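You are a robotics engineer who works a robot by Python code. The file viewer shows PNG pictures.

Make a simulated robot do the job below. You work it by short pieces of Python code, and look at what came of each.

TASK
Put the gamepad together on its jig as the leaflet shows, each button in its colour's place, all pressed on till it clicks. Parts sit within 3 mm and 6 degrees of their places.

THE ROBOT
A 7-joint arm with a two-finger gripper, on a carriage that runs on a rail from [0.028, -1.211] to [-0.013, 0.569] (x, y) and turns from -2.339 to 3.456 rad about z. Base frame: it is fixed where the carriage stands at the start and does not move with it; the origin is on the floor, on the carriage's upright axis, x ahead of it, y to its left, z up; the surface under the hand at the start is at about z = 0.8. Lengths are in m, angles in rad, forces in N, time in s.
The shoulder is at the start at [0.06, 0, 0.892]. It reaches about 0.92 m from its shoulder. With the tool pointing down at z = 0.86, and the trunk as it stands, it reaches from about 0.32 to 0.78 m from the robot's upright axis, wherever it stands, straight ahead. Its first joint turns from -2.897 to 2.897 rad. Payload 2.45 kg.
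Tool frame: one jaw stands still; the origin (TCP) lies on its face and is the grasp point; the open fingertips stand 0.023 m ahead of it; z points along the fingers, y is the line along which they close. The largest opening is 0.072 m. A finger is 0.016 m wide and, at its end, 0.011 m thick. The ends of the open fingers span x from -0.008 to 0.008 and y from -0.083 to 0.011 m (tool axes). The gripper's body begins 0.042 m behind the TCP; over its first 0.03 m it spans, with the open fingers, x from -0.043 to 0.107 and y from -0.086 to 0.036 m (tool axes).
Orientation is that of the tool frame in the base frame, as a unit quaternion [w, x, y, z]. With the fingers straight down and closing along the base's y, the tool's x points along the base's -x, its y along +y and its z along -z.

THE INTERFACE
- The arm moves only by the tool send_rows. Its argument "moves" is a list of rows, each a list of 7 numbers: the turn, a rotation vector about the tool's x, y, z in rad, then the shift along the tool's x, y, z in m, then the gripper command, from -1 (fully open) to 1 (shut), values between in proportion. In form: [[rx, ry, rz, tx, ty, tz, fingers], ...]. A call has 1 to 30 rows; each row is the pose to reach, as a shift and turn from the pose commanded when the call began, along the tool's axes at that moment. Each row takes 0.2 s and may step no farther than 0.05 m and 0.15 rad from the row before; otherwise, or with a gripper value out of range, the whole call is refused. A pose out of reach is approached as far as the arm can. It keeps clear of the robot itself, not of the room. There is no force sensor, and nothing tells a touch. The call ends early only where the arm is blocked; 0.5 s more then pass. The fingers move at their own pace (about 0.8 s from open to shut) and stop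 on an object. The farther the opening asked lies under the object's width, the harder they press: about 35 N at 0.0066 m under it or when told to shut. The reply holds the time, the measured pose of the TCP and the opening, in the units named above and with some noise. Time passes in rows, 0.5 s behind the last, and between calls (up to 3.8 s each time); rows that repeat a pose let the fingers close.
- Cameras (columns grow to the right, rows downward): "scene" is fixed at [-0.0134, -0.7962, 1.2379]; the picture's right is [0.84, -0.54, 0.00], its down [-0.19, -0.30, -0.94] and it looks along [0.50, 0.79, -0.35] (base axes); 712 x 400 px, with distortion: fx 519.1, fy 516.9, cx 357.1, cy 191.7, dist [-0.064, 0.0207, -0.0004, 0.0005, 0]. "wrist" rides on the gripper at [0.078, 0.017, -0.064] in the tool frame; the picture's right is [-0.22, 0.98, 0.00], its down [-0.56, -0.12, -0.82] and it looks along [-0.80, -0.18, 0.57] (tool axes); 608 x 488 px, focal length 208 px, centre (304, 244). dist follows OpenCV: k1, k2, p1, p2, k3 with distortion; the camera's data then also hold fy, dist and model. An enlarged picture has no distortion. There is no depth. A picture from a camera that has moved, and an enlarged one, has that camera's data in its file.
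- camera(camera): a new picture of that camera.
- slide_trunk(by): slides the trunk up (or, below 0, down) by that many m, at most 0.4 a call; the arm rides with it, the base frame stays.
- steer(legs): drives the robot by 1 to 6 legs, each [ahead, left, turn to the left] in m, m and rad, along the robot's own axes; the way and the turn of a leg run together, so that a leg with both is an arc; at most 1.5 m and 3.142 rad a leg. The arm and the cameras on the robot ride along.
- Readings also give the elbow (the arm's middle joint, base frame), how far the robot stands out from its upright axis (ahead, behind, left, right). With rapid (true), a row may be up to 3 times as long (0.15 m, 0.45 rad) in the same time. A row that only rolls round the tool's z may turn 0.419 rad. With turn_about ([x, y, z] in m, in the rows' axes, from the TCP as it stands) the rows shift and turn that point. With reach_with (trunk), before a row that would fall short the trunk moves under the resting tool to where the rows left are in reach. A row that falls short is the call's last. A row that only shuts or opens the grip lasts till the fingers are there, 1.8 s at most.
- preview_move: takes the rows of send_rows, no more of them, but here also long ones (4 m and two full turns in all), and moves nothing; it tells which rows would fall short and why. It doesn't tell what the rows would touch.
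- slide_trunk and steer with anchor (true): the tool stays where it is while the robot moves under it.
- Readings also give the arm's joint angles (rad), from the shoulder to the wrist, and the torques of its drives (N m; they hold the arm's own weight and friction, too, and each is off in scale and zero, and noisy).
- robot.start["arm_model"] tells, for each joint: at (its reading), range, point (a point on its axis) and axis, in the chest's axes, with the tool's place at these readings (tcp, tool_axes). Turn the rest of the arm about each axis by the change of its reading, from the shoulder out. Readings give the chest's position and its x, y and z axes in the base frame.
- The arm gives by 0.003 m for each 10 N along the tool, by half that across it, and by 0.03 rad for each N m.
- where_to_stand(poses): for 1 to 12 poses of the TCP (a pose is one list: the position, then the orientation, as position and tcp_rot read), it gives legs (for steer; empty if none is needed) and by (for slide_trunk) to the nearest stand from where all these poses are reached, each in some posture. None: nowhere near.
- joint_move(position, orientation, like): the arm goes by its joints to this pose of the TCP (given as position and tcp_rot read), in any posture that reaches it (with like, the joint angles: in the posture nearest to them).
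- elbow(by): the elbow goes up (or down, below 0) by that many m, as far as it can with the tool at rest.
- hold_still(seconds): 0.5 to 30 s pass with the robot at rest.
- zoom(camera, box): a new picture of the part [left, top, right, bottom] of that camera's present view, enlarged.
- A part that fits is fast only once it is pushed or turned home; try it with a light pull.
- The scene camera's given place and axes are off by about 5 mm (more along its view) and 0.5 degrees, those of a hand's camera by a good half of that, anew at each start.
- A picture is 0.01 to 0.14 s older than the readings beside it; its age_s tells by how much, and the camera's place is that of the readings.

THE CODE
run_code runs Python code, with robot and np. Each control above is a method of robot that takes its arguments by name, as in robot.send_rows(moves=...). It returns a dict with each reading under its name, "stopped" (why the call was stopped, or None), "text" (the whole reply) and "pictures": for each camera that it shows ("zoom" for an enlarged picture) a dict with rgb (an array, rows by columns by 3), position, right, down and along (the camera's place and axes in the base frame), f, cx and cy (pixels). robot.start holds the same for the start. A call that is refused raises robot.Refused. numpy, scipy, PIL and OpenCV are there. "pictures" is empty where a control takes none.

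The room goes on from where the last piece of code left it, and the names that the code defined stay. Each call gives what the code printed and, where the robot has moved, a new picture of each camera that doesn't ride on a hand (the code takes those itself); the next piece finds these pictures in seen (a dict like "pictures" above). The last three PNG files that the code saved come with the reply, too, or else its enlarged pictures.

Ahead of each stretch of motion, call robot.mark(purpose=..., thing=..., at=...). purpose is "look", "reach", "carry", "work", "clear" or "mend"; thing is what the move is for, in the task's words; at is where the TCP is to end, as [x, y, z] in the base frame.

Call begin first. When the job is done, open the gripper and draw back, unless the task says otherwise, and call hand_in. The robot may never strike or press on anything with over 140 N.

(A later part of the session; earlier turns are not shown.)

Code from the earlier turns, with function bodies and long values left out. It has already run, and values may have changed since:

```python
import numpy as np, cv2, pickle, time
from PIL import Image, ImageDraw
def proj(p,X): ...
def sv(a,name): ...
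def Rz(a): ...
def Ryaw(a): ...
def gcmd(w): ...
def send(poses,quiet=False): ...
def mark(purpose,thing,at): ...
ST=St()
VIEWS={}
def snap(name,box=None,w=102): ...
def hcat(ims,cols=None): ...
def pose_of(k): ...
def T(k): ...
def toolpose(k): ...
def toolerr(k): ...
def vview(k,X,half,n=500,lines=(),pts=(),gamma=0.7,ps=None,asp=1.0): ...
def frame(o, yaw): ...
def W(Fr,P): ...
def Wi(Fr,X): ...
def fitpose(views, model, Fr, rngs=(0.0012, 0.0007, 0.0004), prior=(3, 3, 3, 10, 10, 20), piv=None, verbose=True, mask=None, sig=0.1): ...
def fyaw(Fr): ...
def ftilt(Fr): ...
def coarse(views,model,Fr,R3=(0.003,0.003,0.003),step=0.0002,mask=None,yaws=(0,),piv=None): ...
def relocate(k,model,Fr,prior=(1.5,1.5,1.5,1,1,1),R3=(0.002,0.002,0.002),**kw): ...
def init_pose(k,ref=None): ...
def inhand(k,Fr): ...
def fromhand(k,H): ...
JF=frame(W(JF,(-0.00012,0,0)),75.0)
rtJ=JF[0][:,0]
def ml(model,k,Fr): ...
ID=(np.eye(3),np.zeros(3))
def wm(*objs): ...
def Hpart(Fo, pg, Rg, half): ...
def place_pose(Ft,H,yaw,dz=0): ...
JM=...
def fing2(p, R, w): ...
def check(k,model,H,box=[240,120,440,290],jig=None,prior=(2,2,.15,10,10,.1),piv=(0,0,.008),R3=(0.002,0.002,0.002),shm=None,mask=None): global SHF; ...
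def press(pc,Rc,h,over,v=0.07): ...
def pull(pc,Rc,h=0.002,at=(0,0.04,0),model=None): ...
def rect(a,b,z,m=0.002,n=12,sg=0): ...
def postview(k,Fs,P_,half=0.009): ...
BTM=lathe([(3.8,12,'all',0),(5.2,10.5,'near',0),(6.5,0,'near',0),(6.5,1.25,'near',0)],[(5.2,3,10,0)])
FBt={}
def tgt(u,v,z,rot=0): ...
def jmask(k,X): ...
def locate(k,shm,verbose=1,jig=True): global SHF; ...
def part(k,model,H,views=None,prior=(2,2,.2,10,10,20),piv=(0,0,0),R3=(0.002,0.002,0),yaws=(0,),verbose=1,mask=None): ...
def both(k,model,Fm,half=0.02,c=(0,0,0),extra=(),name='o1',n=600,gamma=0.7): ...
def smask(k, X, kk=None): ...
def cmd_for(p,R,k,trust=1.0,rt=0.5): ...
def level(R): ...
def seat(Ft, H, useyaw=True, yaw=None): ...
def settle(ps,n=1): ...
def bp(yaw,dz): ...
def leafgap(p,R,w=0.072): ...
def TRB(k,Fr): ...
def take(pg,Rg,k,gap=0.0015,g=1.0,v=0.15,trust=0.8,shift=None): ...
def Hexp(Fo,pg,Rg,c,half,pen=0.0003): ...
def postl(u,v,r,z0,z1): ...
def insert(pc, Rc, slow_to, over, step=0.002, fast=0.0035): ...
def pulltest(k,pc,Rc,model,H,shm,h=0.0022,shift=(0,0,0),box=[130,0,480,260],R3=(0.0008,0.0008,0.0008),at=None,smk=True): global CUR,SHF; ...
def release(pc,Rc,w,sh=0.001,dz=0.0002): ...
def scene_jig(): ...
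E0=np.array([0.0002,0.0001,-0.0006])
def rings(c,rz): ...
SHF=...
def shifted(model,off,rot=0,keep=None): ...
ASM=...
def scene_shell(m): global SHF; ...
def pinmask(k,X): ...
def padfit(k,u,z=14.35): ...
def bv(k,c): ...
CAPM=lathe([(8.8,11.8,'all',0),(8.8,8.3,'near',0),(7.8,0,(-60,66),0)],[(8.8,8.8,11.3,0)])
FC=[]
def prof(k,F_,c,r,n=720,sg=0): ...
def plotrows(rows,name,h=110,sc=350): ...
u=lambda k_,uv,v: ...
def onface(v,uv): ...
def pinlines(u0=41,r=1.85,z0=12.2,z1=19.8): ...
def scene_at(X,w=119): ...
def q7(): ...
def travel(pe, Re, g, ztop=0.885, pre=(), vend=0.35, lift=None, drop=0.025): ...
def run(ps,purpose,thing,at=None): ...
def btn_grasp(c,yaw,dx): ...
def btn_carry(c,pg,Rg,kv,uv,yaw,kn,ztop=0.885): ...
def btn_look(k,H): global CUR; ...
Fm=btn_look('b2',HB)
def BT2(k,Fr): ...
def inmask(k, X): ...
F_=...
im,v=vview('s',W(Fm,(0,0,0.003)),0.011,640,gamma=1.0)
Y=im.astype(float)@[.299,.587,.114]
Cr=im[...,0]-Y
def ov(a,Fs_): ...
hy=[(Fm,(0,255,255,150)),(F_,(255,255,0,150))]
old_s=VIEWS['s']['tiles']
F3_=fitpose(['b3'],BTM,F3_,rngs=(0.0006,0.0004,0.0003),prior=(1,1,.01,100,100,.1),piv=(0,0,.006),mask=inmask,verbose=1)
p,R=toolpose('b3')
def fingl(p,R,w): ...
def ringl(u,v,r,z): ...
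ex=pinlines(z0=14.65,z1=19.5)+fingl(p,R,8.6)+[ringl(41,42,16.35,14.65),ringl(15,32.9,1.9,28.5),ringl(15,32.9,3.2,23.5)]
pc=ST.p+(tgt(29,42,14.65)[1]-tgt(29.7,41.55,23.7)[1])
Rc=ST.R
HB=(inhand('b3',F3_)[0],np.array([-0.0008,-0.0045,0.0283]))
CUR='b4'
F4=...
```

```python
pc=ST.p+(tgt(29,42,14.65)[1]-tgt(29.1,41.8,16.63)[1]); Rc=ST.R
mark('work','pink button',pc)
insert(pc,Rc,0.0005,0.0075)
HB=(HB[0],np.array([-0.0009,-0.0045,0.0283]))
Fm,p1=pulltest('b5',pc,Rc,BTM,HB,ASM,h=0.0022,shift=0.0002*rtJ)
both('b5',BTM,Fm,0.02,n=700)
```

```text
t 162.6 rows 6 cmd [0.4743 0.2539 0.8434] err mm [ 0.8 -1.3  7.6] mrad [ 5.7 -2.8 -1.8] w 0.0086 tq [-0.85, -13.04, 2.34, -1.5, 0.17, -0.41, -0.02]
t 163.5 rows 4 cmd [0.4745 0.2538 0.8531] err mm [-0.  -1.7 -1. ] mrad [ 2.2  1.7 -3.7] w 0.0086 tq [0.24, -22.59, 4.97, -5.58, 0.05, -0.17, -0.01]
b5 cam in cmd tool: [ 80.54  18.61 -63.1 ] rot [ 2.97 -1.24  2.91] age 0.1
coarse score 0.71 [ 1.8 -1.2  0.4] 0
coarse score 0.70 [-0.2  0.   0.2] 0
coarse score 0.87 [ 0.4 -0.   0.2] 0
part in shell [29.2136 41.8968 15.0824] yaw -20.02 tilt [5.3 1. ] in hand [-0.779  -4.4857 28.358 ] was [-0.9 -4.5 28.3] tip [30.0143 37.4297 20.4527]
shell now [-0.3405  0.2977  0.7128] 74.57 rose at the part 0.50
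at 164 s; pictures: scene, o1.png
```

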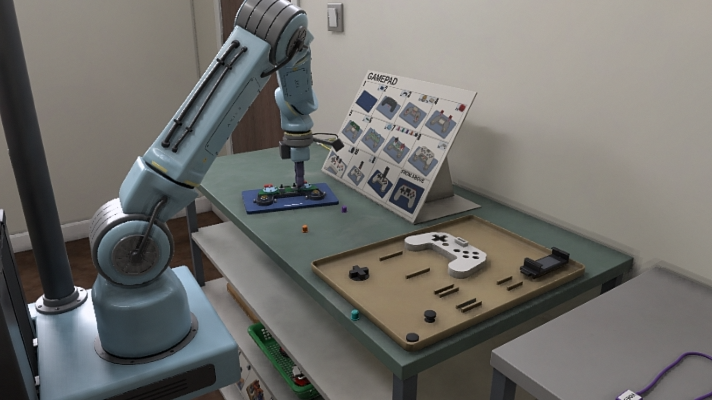

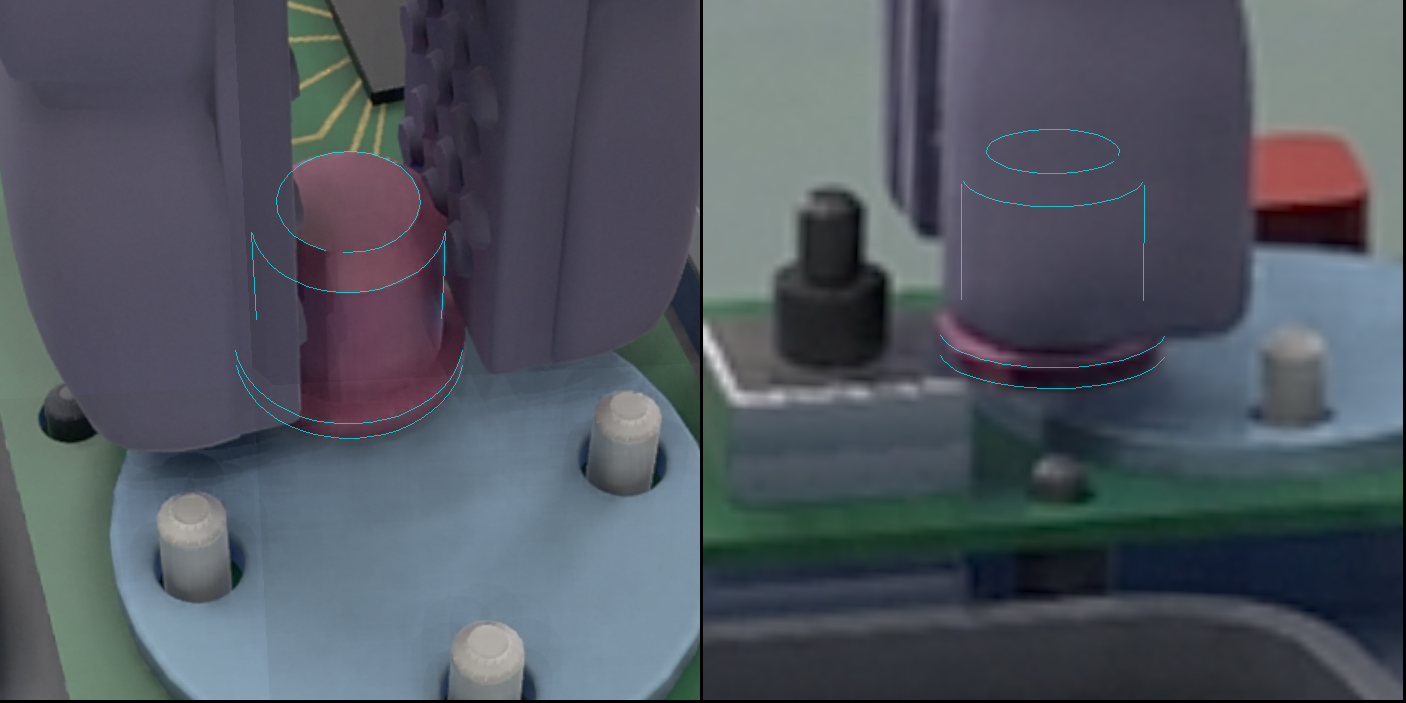

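```python
def scmp(old,new,X,half=0.03,n=500,asp=3.2):
    keep=VIEWS['s']['tiles']; o=[]
    for t in(old,new):
        VIEWS['s']['tiles']=t; o.append(vview('s',X,half,n,gamma=0.7,asp=asp)[0].astype(float).mean(-1))
    VIEWS['s']['tiles']=keep
    return np.stack([o[0],o[1],o[1]],-1)
sv(scmp(old_s,VIEWS['s']['tiles'],tgt(0,30,10)[1],0.028,560),'o1')
```

```text
at 164 s; pictures: o1.png
```

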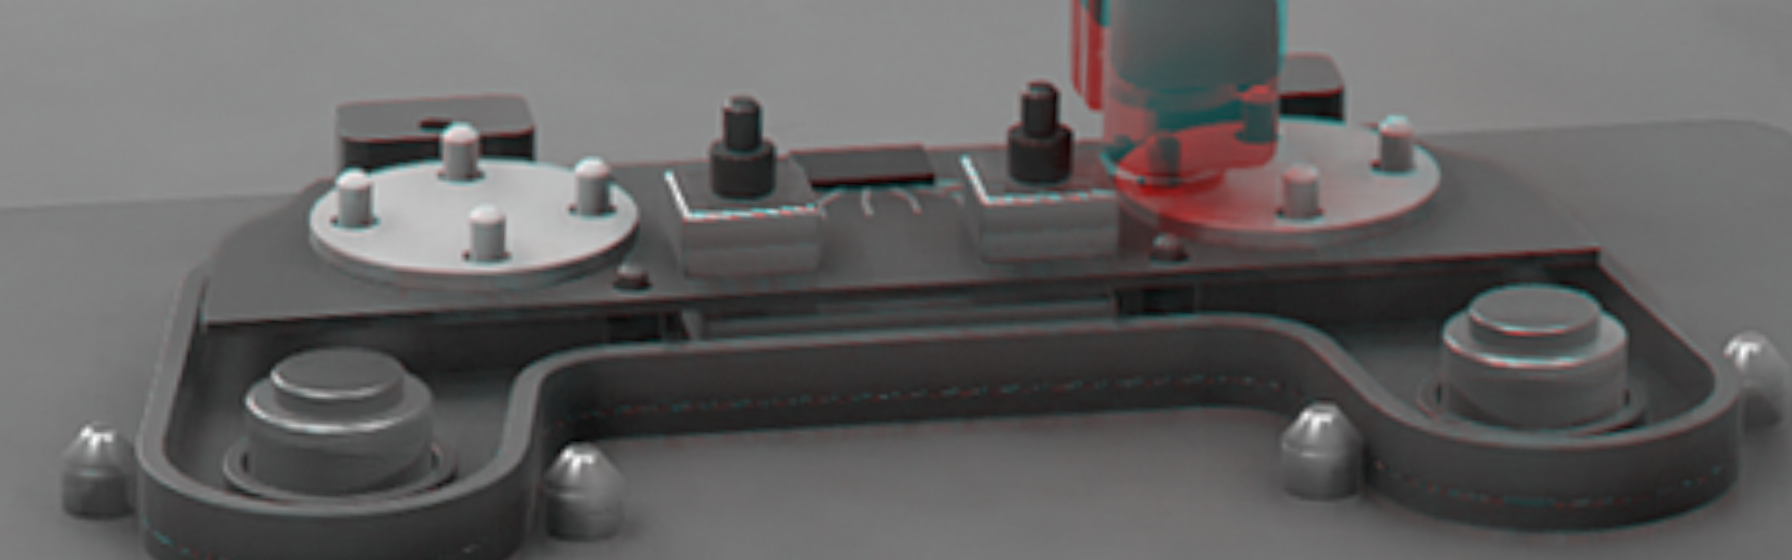

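```python
def pullmeas(k,model,H,shm=None,box=[130,0,480,260],R3=(0.0008,0.0008,0.0008),mask=None):
    global SHF,CUR
    shm=shm or ASM
    snap(k,box); CUR=k; init_pose(k); scene_jig()
    relocate(k,wm((JM,JF)),ID,mask=jmask,R3=(0.002,0.002,0.002),prior=(1,1,1,.8,.8,.8),verbose=0)
    Fs=fitpose([k,'s'],shm,coarse([k,'s'],shm,SHF,(0.0014,0.0014,0.0026)),rngs=(0.0014,0.001,0.0006,0.0004),prior=(2,2,2,30,30,10),piv=(0,.03,.005),mask=smask,verbose=0)
    keep=SHF; SHF=Fs
    Fm=part(k,model,H,views=[k],prior=(2,2,.05,10,10,20),R3=None,mask=mask or inmask,verbose=0)
    a=Wi(Fs,Fm[1])*[1,1,0]; print('shell now',Wi(JF,Fs[1])*1e3,'%.2f'%fyaw(Fs),'tilt',ftilt(Fs),'rose at the part %.2f'%((W(Fs,a)[2]-keep[1][2])*1e3))
    SHF=frame((Fs[1][0],Fs[1][1],keep[1][2]),fyaw(Fs))
    return Fm
send([(ST.p+[0,0,0.0016],ST.R,1.0)]*2)
Fm=pullmeas('b6',BTM,HB)
sv(scmp(old_s,VIEWS['s']['tiles'],tgt(0,30,10)[1],0.028,560),'o1')
```

```text
t 164.0 rows 2 cmd [0.4745 0.2538 0.8547] err mm [-0.3 -1.2 -0.4] mrad [ 2.  -0.3 -3.7] w 0.0086 tq [0.58, -22.68, 5.13, -5.78, 0.18, 0.01, -0.06]
b6 cam in cmd tool: [ 79.86  18.8  -63.1 ] rot [ 2.95 -1.24  0.84] age 0.11
coarse score 0.73 [ 0.8 -1.2  0.8] 0
coarse score 0.54 [0.2 0.  1.2] 0
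part in shell [29.28   41.8845 15.1699] yaw -20.11 tilt [13.9  6.8] in hand [-0.7494 -4.4792 28.3003] was [-0.9 -4.5 28.3] tip [30.086  37.4521 20.5012]
shell now [-0.0072  0.383   1.4588] 74.76 tilt [-13.7  -8.8] rose at the part 1.71
at 164 s; pictures: scene, o1.png
```

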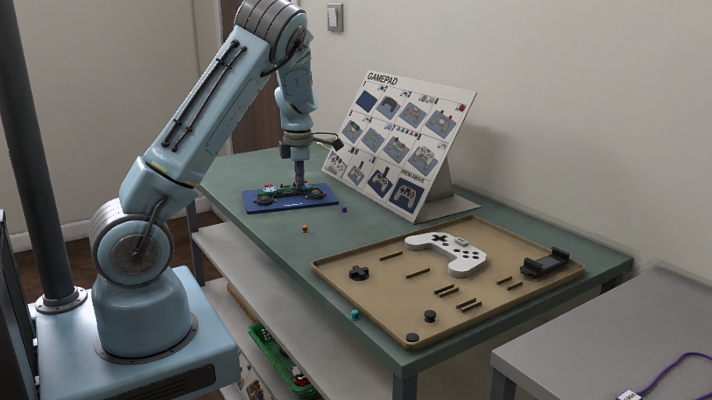

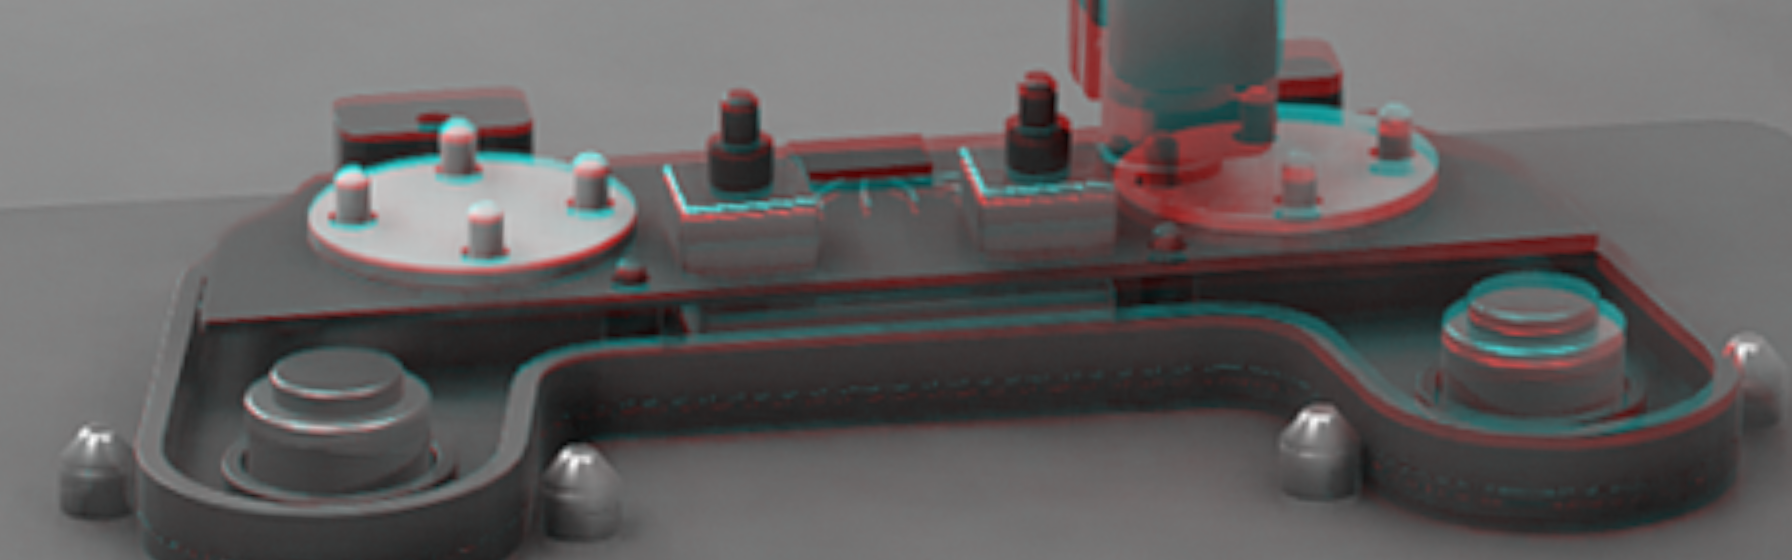

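```python
def letgo(pc,Rc,w,thing,sh=0.001,up=0.012):
    ps=release(pc,Rc,w,sh)
    mark('clear',thing,ps[-1][0]); send(ps,quiet=True)
letgo(p1,Rc,0.017,'pink button')
pg,Rg=btn_grasp('orange',164.7,-0.0027)
run(travel(pg-E0+[0,0,0.012],Rg,gcmd(0.017),ztop=0.88),'reach','orange button',pg); print(q7())
snap('c1',[60,100,420,320]); init_pose('c1'); print(toolerr('c1'))
relocate('c1',wm((BTM,FBt['orange']),(BTM,FBt['purple'])),ID,prior=(1,1,.7,.6,.6,1),R3=(0.002,0.002,0.0008)); print(toolerr('c1'))
scene_shell(ASM)
Fk=fitpose(['s'],BTM,tgt(29,42,14.9),prior=(1,.1,1,.1,.1,.1)); print('pink',Wi(SHF,Fk[1])*1e3)
sv(hcat([vview('c1',FBt['orange'][1],0.03,700,ml(BTM,'c1',FBt['orange']))[0],vview('s',tgt(35,42,18)[1],0.025,700,ml(BTM,'s',Fk))[0]]),'o1')
```

```text
t 167.7 rows 11 cmd [0.3953 0.0604 0.8406] err mm [-0.6 -0.1 -0.8] mrad [ 2.  -0.3 -3.7] w 0.0166 tq [0.25, -14.02, 2.88, -4.33, 0.09, -0.09, -0.02]
[ 0.63  0.39  0.97  2.34 -0.73  0.75 -2.32]
c1 cam in cmd tool: [ 78.63  18.24 -63.17] rot [ 1.73 -0.31  1.94] age 0.103
(array([ 0.1901, -0.9308, -0.8523]), array([ 1.7485, -0.1539, -1.942 ]))
coarse score 0.44 [ 0.2 -1.4 -0.4] 0
d [ 0.27 -0.04  0.12 -0.   -0.01 -0.01] sd [0.35 0.25 0.52 0.6  0.6  1.  ] n 89 inl 0.88
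(array([-0.2851,  0.5093, -0.5743]), array([ 1.7493, -0.1454, -1.932 ]))
coarse score 0.61 [0. 0. 0.] 0.5
shell [0.0939 0.2901 0.5699] 75.11464429987906
d [-0.15  0.   -0.   -0.    0.   -0.  ] sd [0.1  0.1  0.07 0.1  0.1  0.1 ] n 86 inl 0.67
pink [28.8496 42.0002 14.898 ]
at 168 s; pictures: scene, o1.png
```

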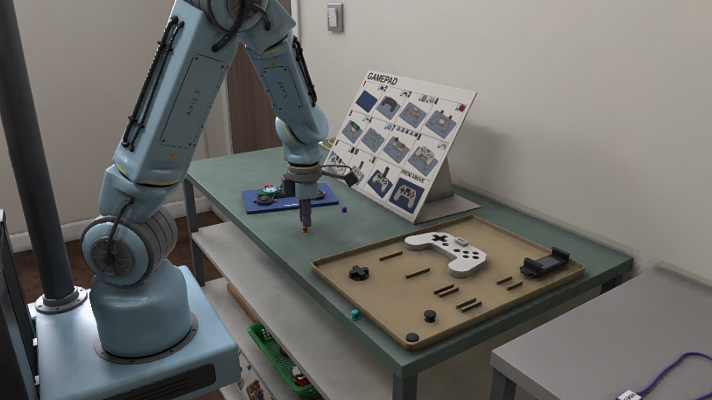

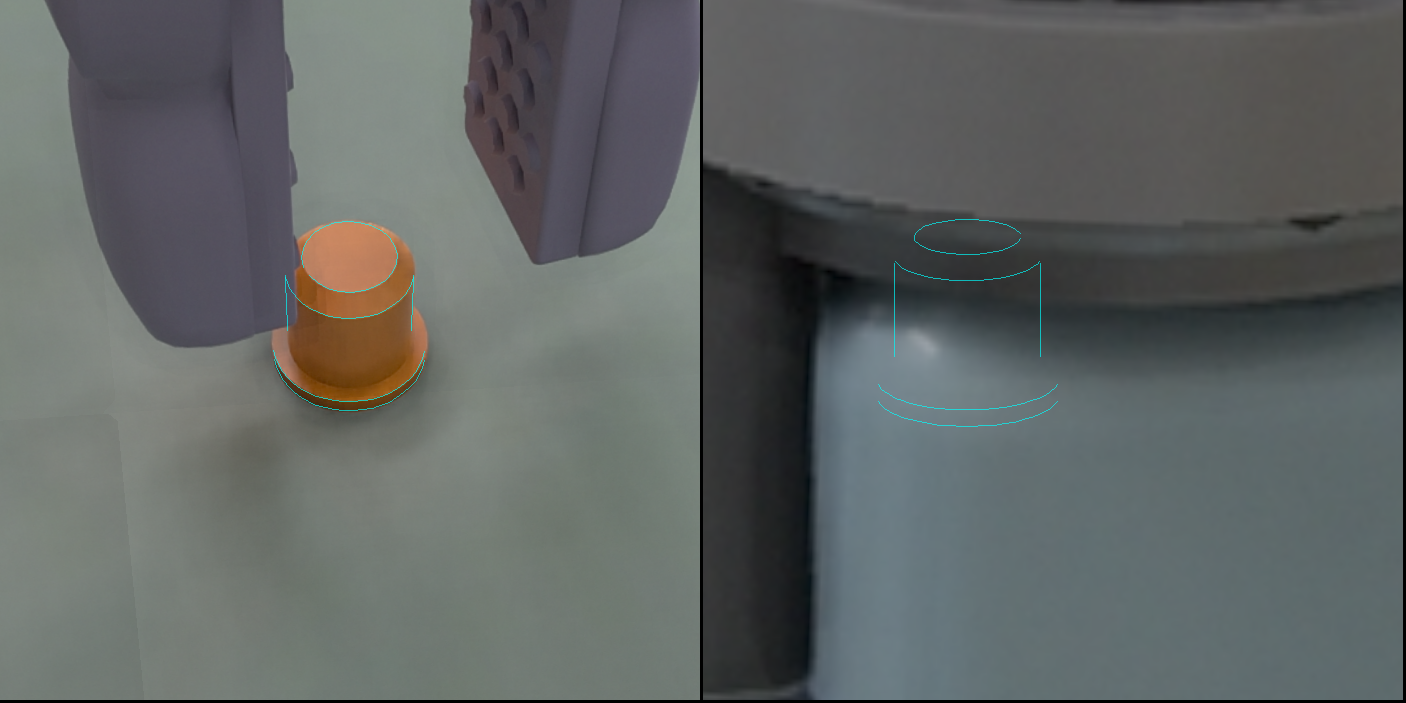

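```python
SHF=frame(W(JF,np.array([-0.1,0.35,0.56])*1e-3),74.72)
def btn_carry(c,pg,Rg,kv,uv,yaw,ztop=0.885):
    mark('reach',c+' button',pg)
    take(pg,Rg,kv,gap=0.002,shift=0.0012)
    print('width',ST.last['grip_width'])
    assert 0.007<ST.last['grip_width']<0.012
    H=Hexp(FBt[c],pg,Rg,FBt[c][1],0.0052,pen=0.0007)
    R=Ryaw(yaw); pc=tgt(*uv,22.8)[1]-R@H[1]-E0
    ps=travel(pc,R,1.0,ztop=ztop,vend=0.3); run(ps+[ps[-1]],'carry',c+' button'); print(q7())
    return H
def btn_look(k,H,uv):
    global CUR
    snap(k,[130,0,480,260]); CUR=k; locate(k,ASM,0)
    F_=coarse([k],BTM,fromhand(k,H),(0.002,0.002,0),mask=inmask)
    F_=fitpose([k],BTM,F_,rngs=(0.0006,0.0004,0.0003),prior=(1,1,.01,60,60,.1),piv=(0,0,.006),mask=inmask,verbose=1)
    p,R=toolpose(k)
    print('part',Wi(SHF,F_[1])*1e3,'tilt',np.round(SHF[0].T@F_[0][:,2]*1e3,1)[:2],'in hand',inhand(k,F_)[1]*1e3,'was',H[1]*1e3,'tip',Wi(SHF,p+R@[0,0,.023])*1e3)
    sv(hcat([vview(q,tgt(*uv,21)[1],0.018,900,ml(BTM,q,F_)+pinlines(z0=14.65,z1=19.4),gamma=0.6)[0] for q in(k,'s')]),'o1')
    return F_
HB=btn_carry('orange',pg,Rg,'c1',(41,54),164.7)
Fm=btn_look('c2',HB,(41,54))
```

```text
t 169.3 rows 4 cmd [0.396  0.0613 0.8286] err mm [-0.6  0.4 -1. ] mrad [ 2.  -0.3 -3.7] w 0.0093 tq [0.14, -14.47, 2.87, -4.03, 0.11, -0.1, -0.02]
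width 0.0093
t 172.0 rows 13 cmd [0.4914 0.2615 0.8599] err mm [ 0.7  1.2 -0.1] mrad [ 2.  -0.3 -3.7] w 0.0093 tq [0.36, -23.18, 4.93, -5.26, 0.08, -0.16, -0.05]
[ 0.02  0.67  0.84  1.77 -0.9   1.15 -2.13]
c2 cam in cmd tool: [ 77.91  15.96 -63.58] rot [3.81 0.06 0.9 ] age 0.107
coarse score 0.60 [-0.8  0.6 -0.2] 0
coarse score 0.79 [0.2 0.  0. ] 0
err (array([ 1.0973,  0.8093, -0.449 ]), array([ 3.625 , -0.4869, -2.6564])) shell [0.0842 0.3529 0.565 ] 74.88
coarse score 0.93 [-0.6 -1.2  0. ] 0
d [-0.22  0.12  0.    4.64  6.28  0.  ] sd [ 0.16  0.1   0.01 15.43 27.23  0.1 ] n 50 inl 0.94
part [40.4072 55.4722 22.9655] tilt [ -2.4 -10.9] in hand [-3.9427 -5.0536 28.4998] was [-2.7 -4.5 28.5] tip [44.3232 50.3759 28.445 ]
at 172 s; pictures: scene, o1.png
```

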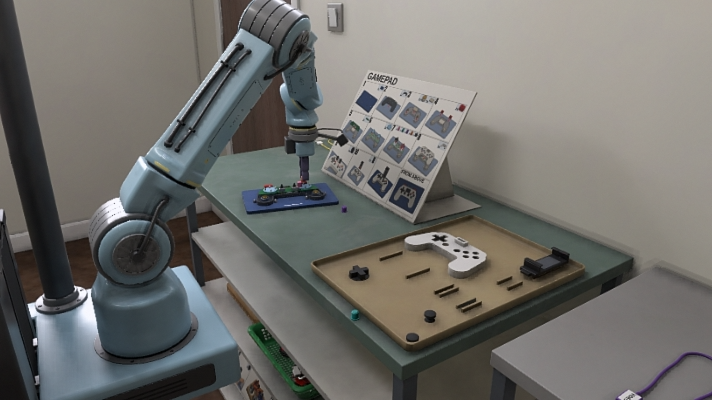

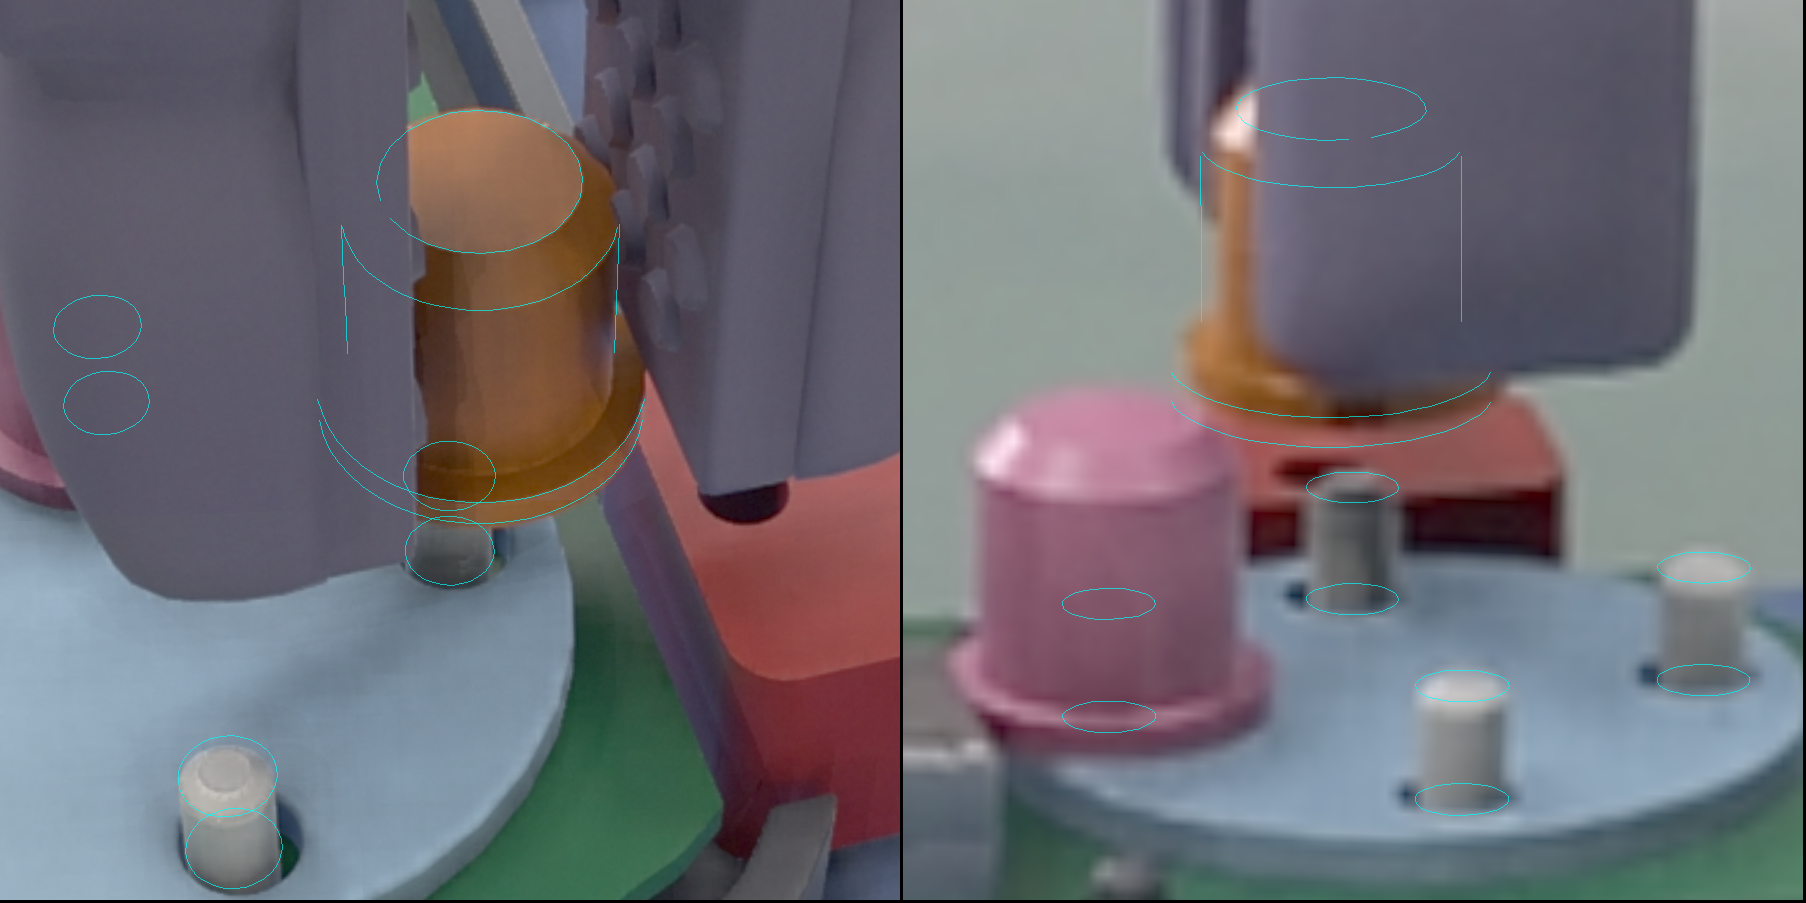

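```python
def btn_seatpose(k,Hn,uv,dyaw=0,zs=14.9):
    # command that brings the held part's origin to the seat, from the pose measured in view k
    p,R=toolpose(k); X=p+R@Hn[1]; D=Rz(dyaw)
    Rc=D@ST.R; pc=ST.p+(tgt(*uv,zs)[1]-X)+(R@Hn[1]-D@R@Hn[1])
    return pc,Rc
def along(k,F_,d):
    e=W(F_,(0,0,.006))-pose_of(k)[1]; e/=np.linalg.norm(e); return (F_[0],F_[1]+e*d)
Fm2=along('c2',Fm,-0.00105); HB=inhand('c2',Fm2); print(Wi(SHF,Fm2[1])*1e3,HB[1]*1e3)
pc,Rc=btn_seatpose('c2',HB,(41,54),-5)
mark('carry','orange button',pc)
send([(pc+[0,0,z],Rc,1.0) for z in (0.0075,0.006,0.0046,0.0032,0.002,0.002)])
Fm=btn_look('c3',HB,(41,54))
```

```text
[41.1072 55.2636 23.7198] [-3.2418 -4.8518 27.7444]
t 173.3 rows 6 cmd [0.4904 0.2601 0.8531] err mm [ 1.  -0.1  0.2] mrad [4.3 1.3 4.6] w 0.0093 tq [0.23, -22.52, 4.66, -5.02, 0.01, -0.16, 0.01]
c3 cam in cmd tool: [ 79.33  15.67 -63.  ] rot [ 2.91 -1.62 -3.16] age 0.108
coarse score 0.67 [ 0.2  0.2 -1.6] 0
coarse score 0.80 [0. 0. 0.] 0
err (array([1.2201, 0.7699, 0.6879]), array([3.5844, 0.5966, 3.227 ])) shell [0.1249 0.398  0.5691] 74.94
coarse score 0.90 [0. 0. 0.] 0
d [ 0.03 -0.02  0.   -3.65  1.5   0.  ] sd [ 0.17  0.1   0.01 14.79 27.12  0.1 ] n 50 inl 0.96
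part [41.0402 53.8437 18.0335] tilt [  1.9 -11.1] in hand [-3.28   -4.8154 27.7447] was [-3.2418 -4.8518 27.7444] tip [43.89   48.7422 22.7571]
at 173 s; pictures: scene, o1.png
```

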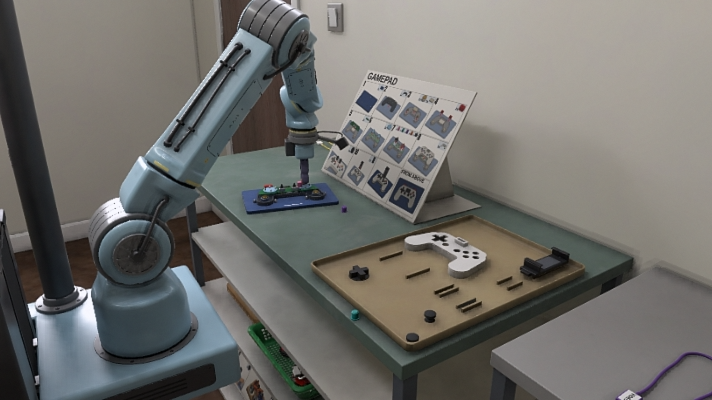

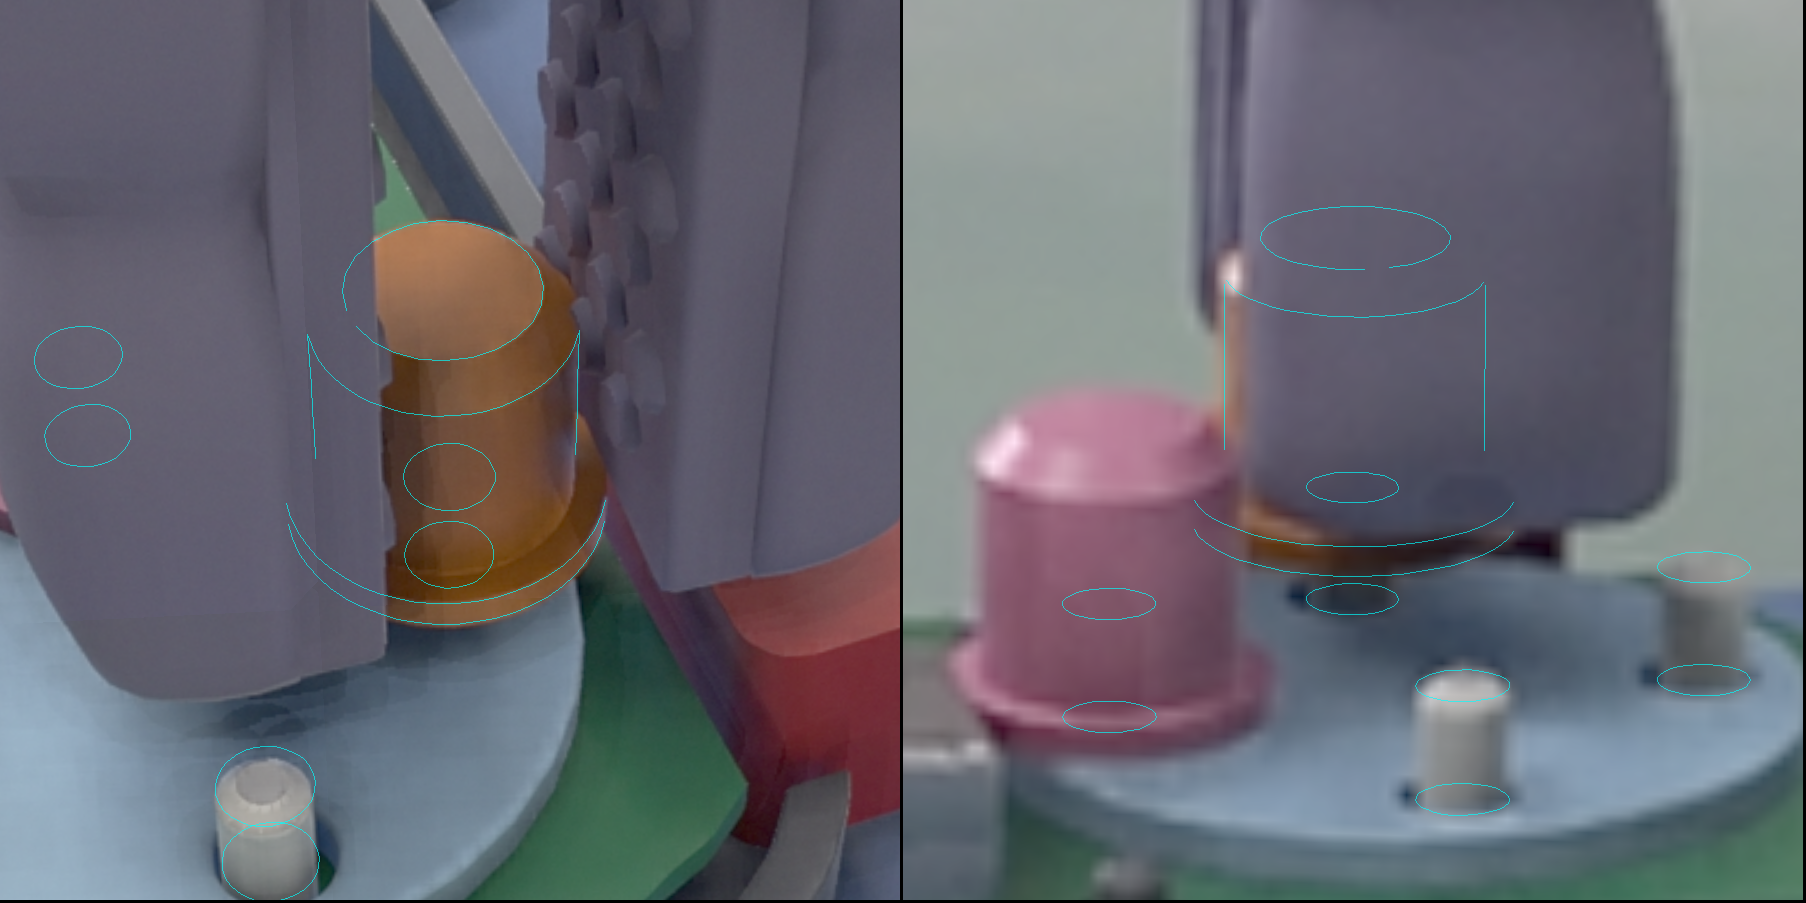

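```python
def presspull(k,pc,Rc,model,H,thing,over=0.0075,h=0.0034,shift=np.zeros(3),**kw):
    mark('work',thing,pc)
    insert(pc,Rc,0.0005,over); p1=pc+shift
    send([(pc-[0,0,0.002],Rc,ST.g),(pc+[0,0,0.0015],Rc,ST.g),(p1+[0,0,h],Rc,ST.g),(p1+[0,0,h],Rc,ST.g)])
    return pullmeas(k,model,H,**kw),p1
old_s=VIEWS['s']['tiles']
pc=ST.p+(tgt(41,54,14.9)[1]-tgt(41.0,53.9,17.6)[1]); Rc=ST.R
Fm,p1=presspull('c4',pc,Rc,BTM,HB,'orange button')
sv(scmp(old_s,VIEWS['s']['tiles'],tgt(0,30,10)[1],0.028,560),'o1')
```

```text
t 174.6 rows 6 cmd [0.4905 0.2602 0.8429] err mm [ 0.2 -0.3  8.2] mrad [ 7.9 -1.4  2.6] w 0.0093 tq [-0.59, -15.07, 2.64, -2.06, 0.14, -0.27, -0.04]
t 175.6 rows 4 cmd [0.4905 0.2602 0.8538] err mm [ 0.1 -0.2  1.2] mrad [ 3.9 -0.7  2.6] w 0.0093 tq [-0.03, -23.45, 4.99, -5.71, 0.06, -0.06, 0.01]
c4 cam in cmd tool: [ 79.24  15.49 -62.8 ] rot [ 3.08 -0.58 -3.61] age 0.093
coarse score 0.74 [ 0.2  0.2 -1.2] 0
coarse score 0.40 [ 0.  -0.2  2.2] 0
part in shell [40.8795 54.005  15.3313] yaw -79.96 tilt [11.9 -8.7] in hand [-3.2567 -4.8226 27.7445] was [-3.2418 -4.8518 27.7444] tip [43.7512 48.8952 20.0236]
shell now [0.6459 0.299  2.7138] 75.18 tilt [-14.5   2.6] rose at the part 2.81
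at 176 s; pictures: scene, o1.png
```

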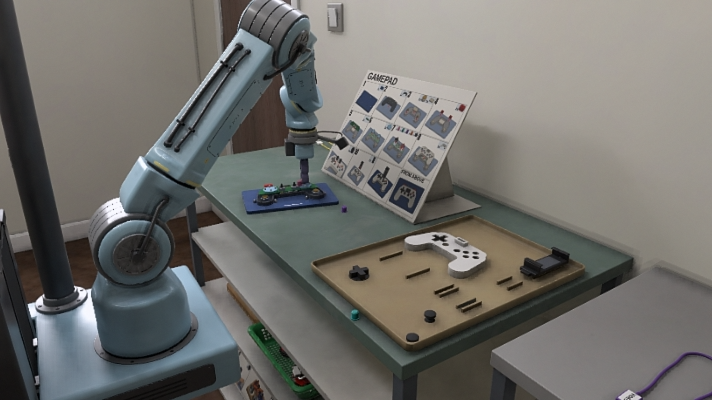

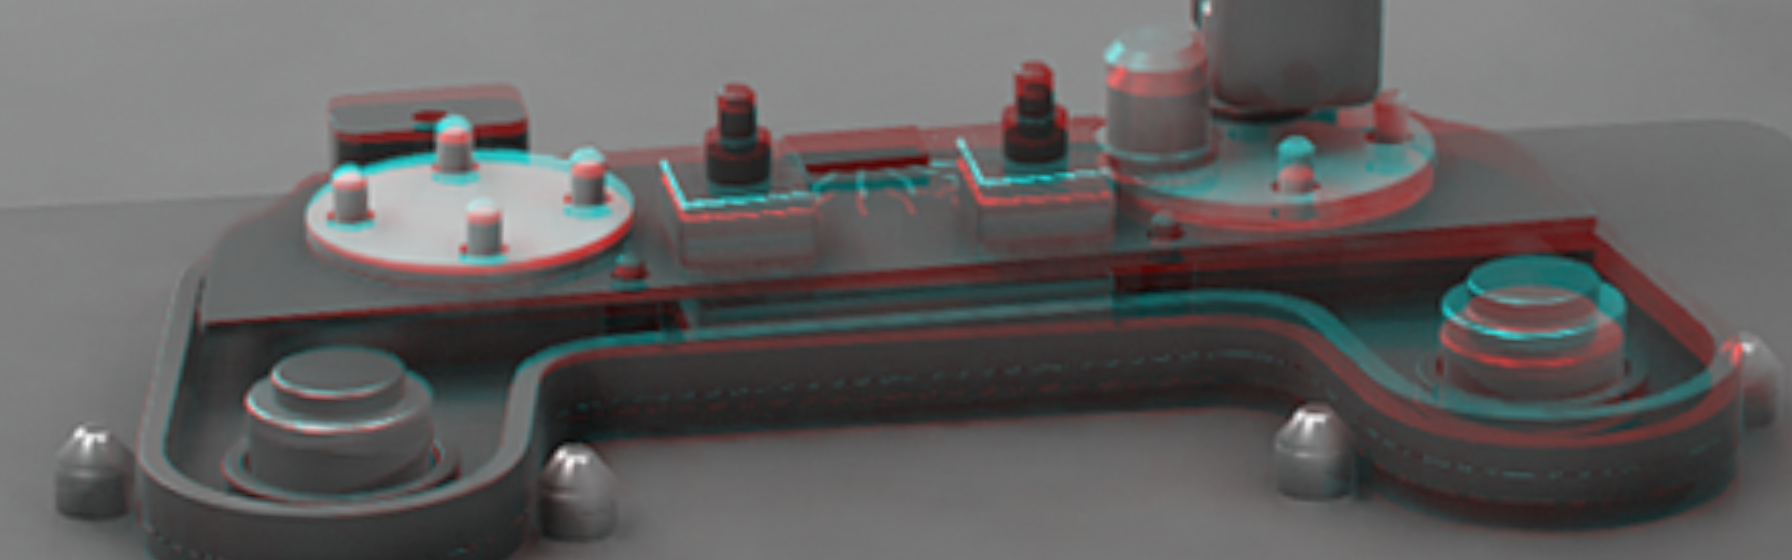

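```python
letgo(p1+[0,0,-0.0003],Rc,0.017,'orange button')
BT=0.0058
pg,Rg=btn_grasp('teal',5,-0.0029)
run(travel(pg-E0+[0,0,0.0125],Rg,gcmd(0.017),ztop=0.885),'reach','teal button',pg); print(q7())
snap('d1',[100,100,520,320]); init_pose('d1'); print(toolerr('d1'))
relocate('d1',wm((BTM,FBt['teal']),(CAPM,FC[0])),ID,prior=(1,1,.7,.6,.6,1),R3=(0.002,0.002,0.0008)); print(toolerr('d1'))
scene_shell(ASM)
sv(hcat([vview('d1',FBt['teal'][1],0.035,800,ml(BTM,'d1',FBt['teal']))[0],vview('s',tgt(38,45,18)[1],0.025,800,ml(BTM,'s',tgt(29,42,14.9))+ml(BTM,'s',tgt(41,54,14.9)))[0]]),'o1')
```

```text
t 182.3 rows 27 cmd [ 0.3165 -0.2414  0.8413] err mm [ 1.  -0.2 -1. ] mrad [0.  0.  4.8] w 0.0168 tq [-0.33, -16.34, 0.2, -4.4, -0.12, -0.1, 0.02]
[ 0.94  0.27  0.22  2.3  -0.28  0.67 -0.91]
d1 cam in cmd tool: [ 76.73  17.1  -63.87] rot [-2.04 -1.38 -4.95] age 0.116
(array([ 1.5984,  0.6281, -0.1328]), array([ 2.1532, -1.1938,  4.9494]))
coarse score 0.81 [ 1.4  0.  -0.4] 0
d [-0.24 -0.    0.13 -0.01  0.01  0.15] sd [0.32 0.14 0.42 0.6  0.59 0.93] n 103 inl 0.78
(array([0.4348, 0.6209, 0.1417]), array([ 2.1592, -1.2046,  4.7972]))
coarse score 0.81 [-1.2 -0.4  0. ] 0
shell [-0.5088 -0.0785  0.5695] 74.95513710133599
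at 182 s; pictures: scene, o1.png
```

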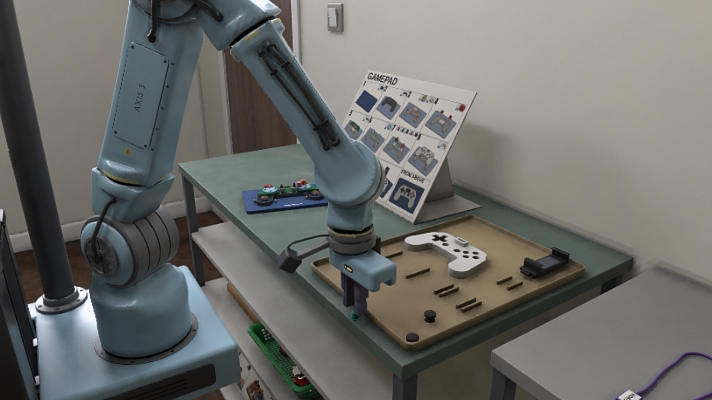

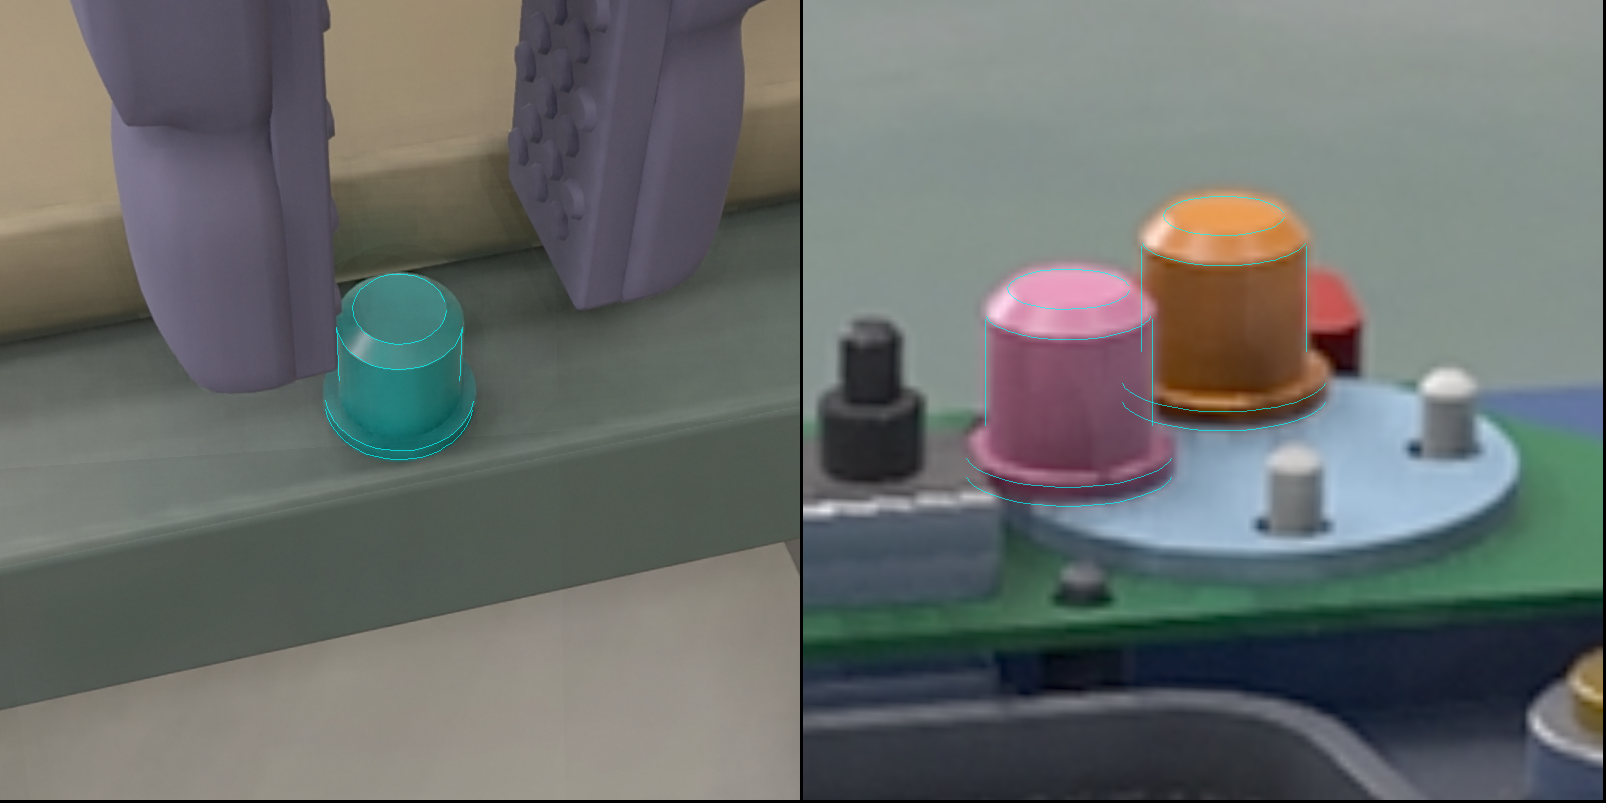

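```python
HB=btn_carry('teal',pg,Rg,'d1',(41,30),74.9)
Fm=btn_look('d2',HB,(41,30))
```

```text
t 184.0 rows 4 cmd [ 0.3164 -0.2431  0.8282] err mm [-0.  -1.6 -0.3] mrad [ 2.   0.1 -0.4] w 0.0091 tq [-0.04, -16.7, 0.45, -4.31, -0.02, -0.07, -0.01]
width 0.0091
t 188.1 rows 20 cmd [0.4779 0.2416 0.8602] err mm [ 0.4  0.3 -0.4] mrad [-3.7  4.8 -1.8] w 0.0088 tq [0.16, -22.39, 3.27, -5.24, -0.06, -0.05, 0.0]
[-0.05  0.56  0.66  1.84 -0.71  1.04 -0.67]
d2 cam in cmd tool: [ 76.5   16.69 -63.67] rot [-2.79  3.2   2.3 ] age 0.121
coarse score 0.67 [ 0.4 -0.4  0.4] 0
coarse score 0.79 [0.  0.2 0. ] 0
err (array([ 0.3013,  1.6754, -0.8807]), array([-3.1703,  3.2315, -1.5835])) shell [-0.458  -0.0195  0.57  ] 74.93
coarse score 0.94 [ 0.2 -0.8  0. ] 0
d [ 0.05 -0.11 -0.   -2.2  -3.38  0.  ] sd [ 0.13  0.11  0.01 17.44 23.17  0.1 ] n 51 inl 0.98
part [40.7496 30.4405 22.5001] tilt [-0.9  6.4] in hand [-1.9558 -4.6871 28.8   ] was [-2.9 -4.5 28.8] tip [36.0717 28.5177 28.3185]
at 188 s; pictures: scene, o1.png
```

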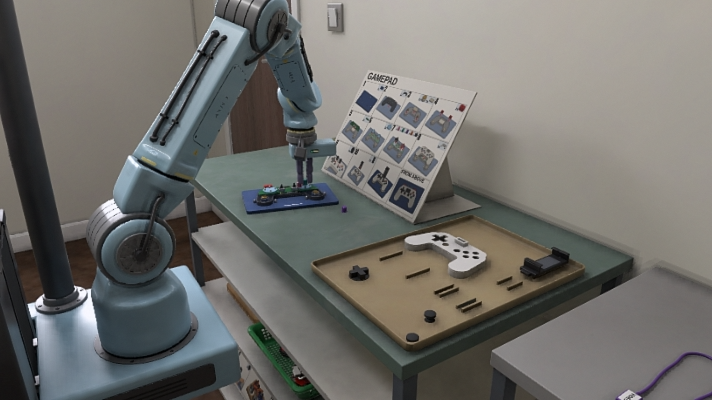

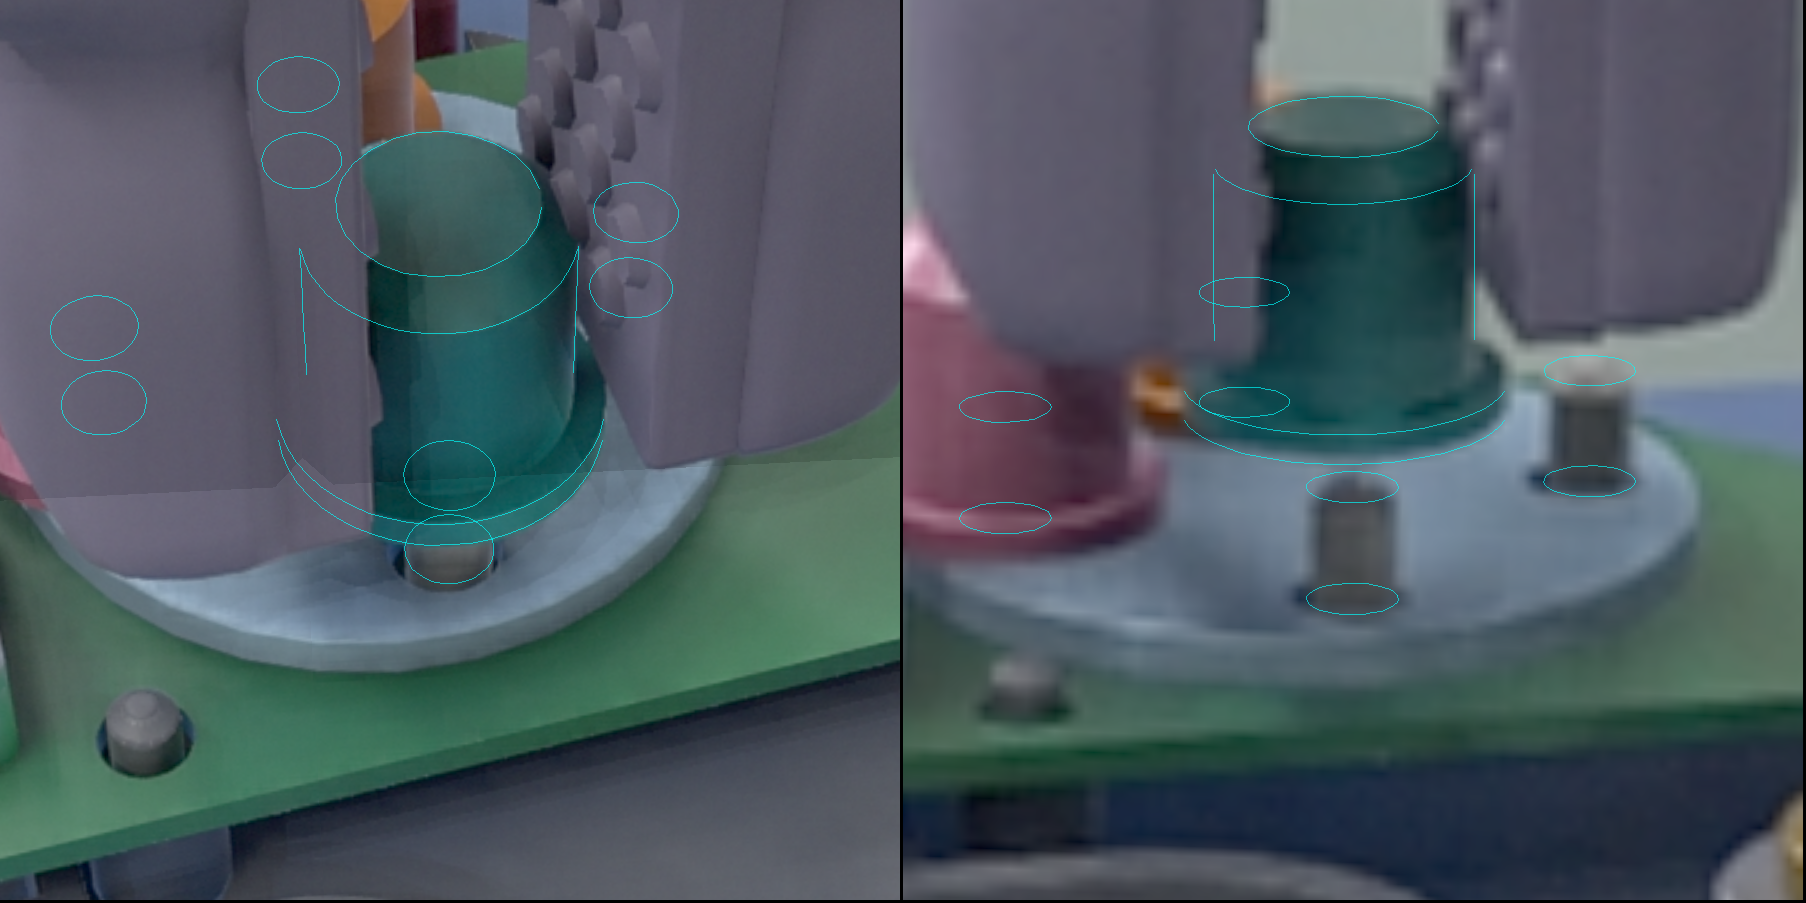

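```python
Fm2=along('d2',Fm,-0.0003); HB=inhand('d2',Fm2); print(Wi(SHF,Fm2[1])*1e3,HB[1]*1e3)
pc,Rc=btn_seatpose('d2',HB,(41,30),6,zs=15.1)
mark('carry','teal button',pc)
send([(pc+[0,0,z],Rc,1.0) for z in (0.0068,0.0055,0.0042,0.0029,0.0016,0.0016)])
Fm=btn_look('d3',HB,(41,30))
```

```text
[40.6923 30.2442 22.7196] [-1.7585 -4.6298 28.5813]
t 189.4 rows 6 cmd [0.4782 0.2408 0.8542] err mm [ 0.3 -0.1  0.7] mrad [-3.9  4.6 -1.2] w 0.0088 tq [0.26, -21.79, 3.09, -5.32, -0.13, -0.15, 0.03]
d3 cam in cmd tool: [ 76.05  16.42 -64.09] rot [-1.1   4.5  -0.58] age 0.122
coarse score 0.65 [ 0.2  0.2 -0.6] 0
coarse score 0.76 [0.  0.2 0. ] 0
err (array([0.6016, 1.5258, 0.2608]), array([-4.6425,  2.1535, -0.2011])) shell [-0.4844  0.0415  0.5702] 74.89
coarse score 0.90 [0. 0. 0.] 0
d [ 0.   -0.01  0.    0.02 -2.57  0.  ] sd [ 0.15  0.11  0.01 17.55 25.86  0.1 ] n 50 inl 0.76
part [41.3791 29.8728 17.8433] tilt [-5.1  7.2] in hand [-1.746  -4.6486 28.5812] was [-1.7585 -4.6298 28.5813] tip [36.9433 27.6791 23.4396]
at 189 s; pictures: scene, o1.png
```

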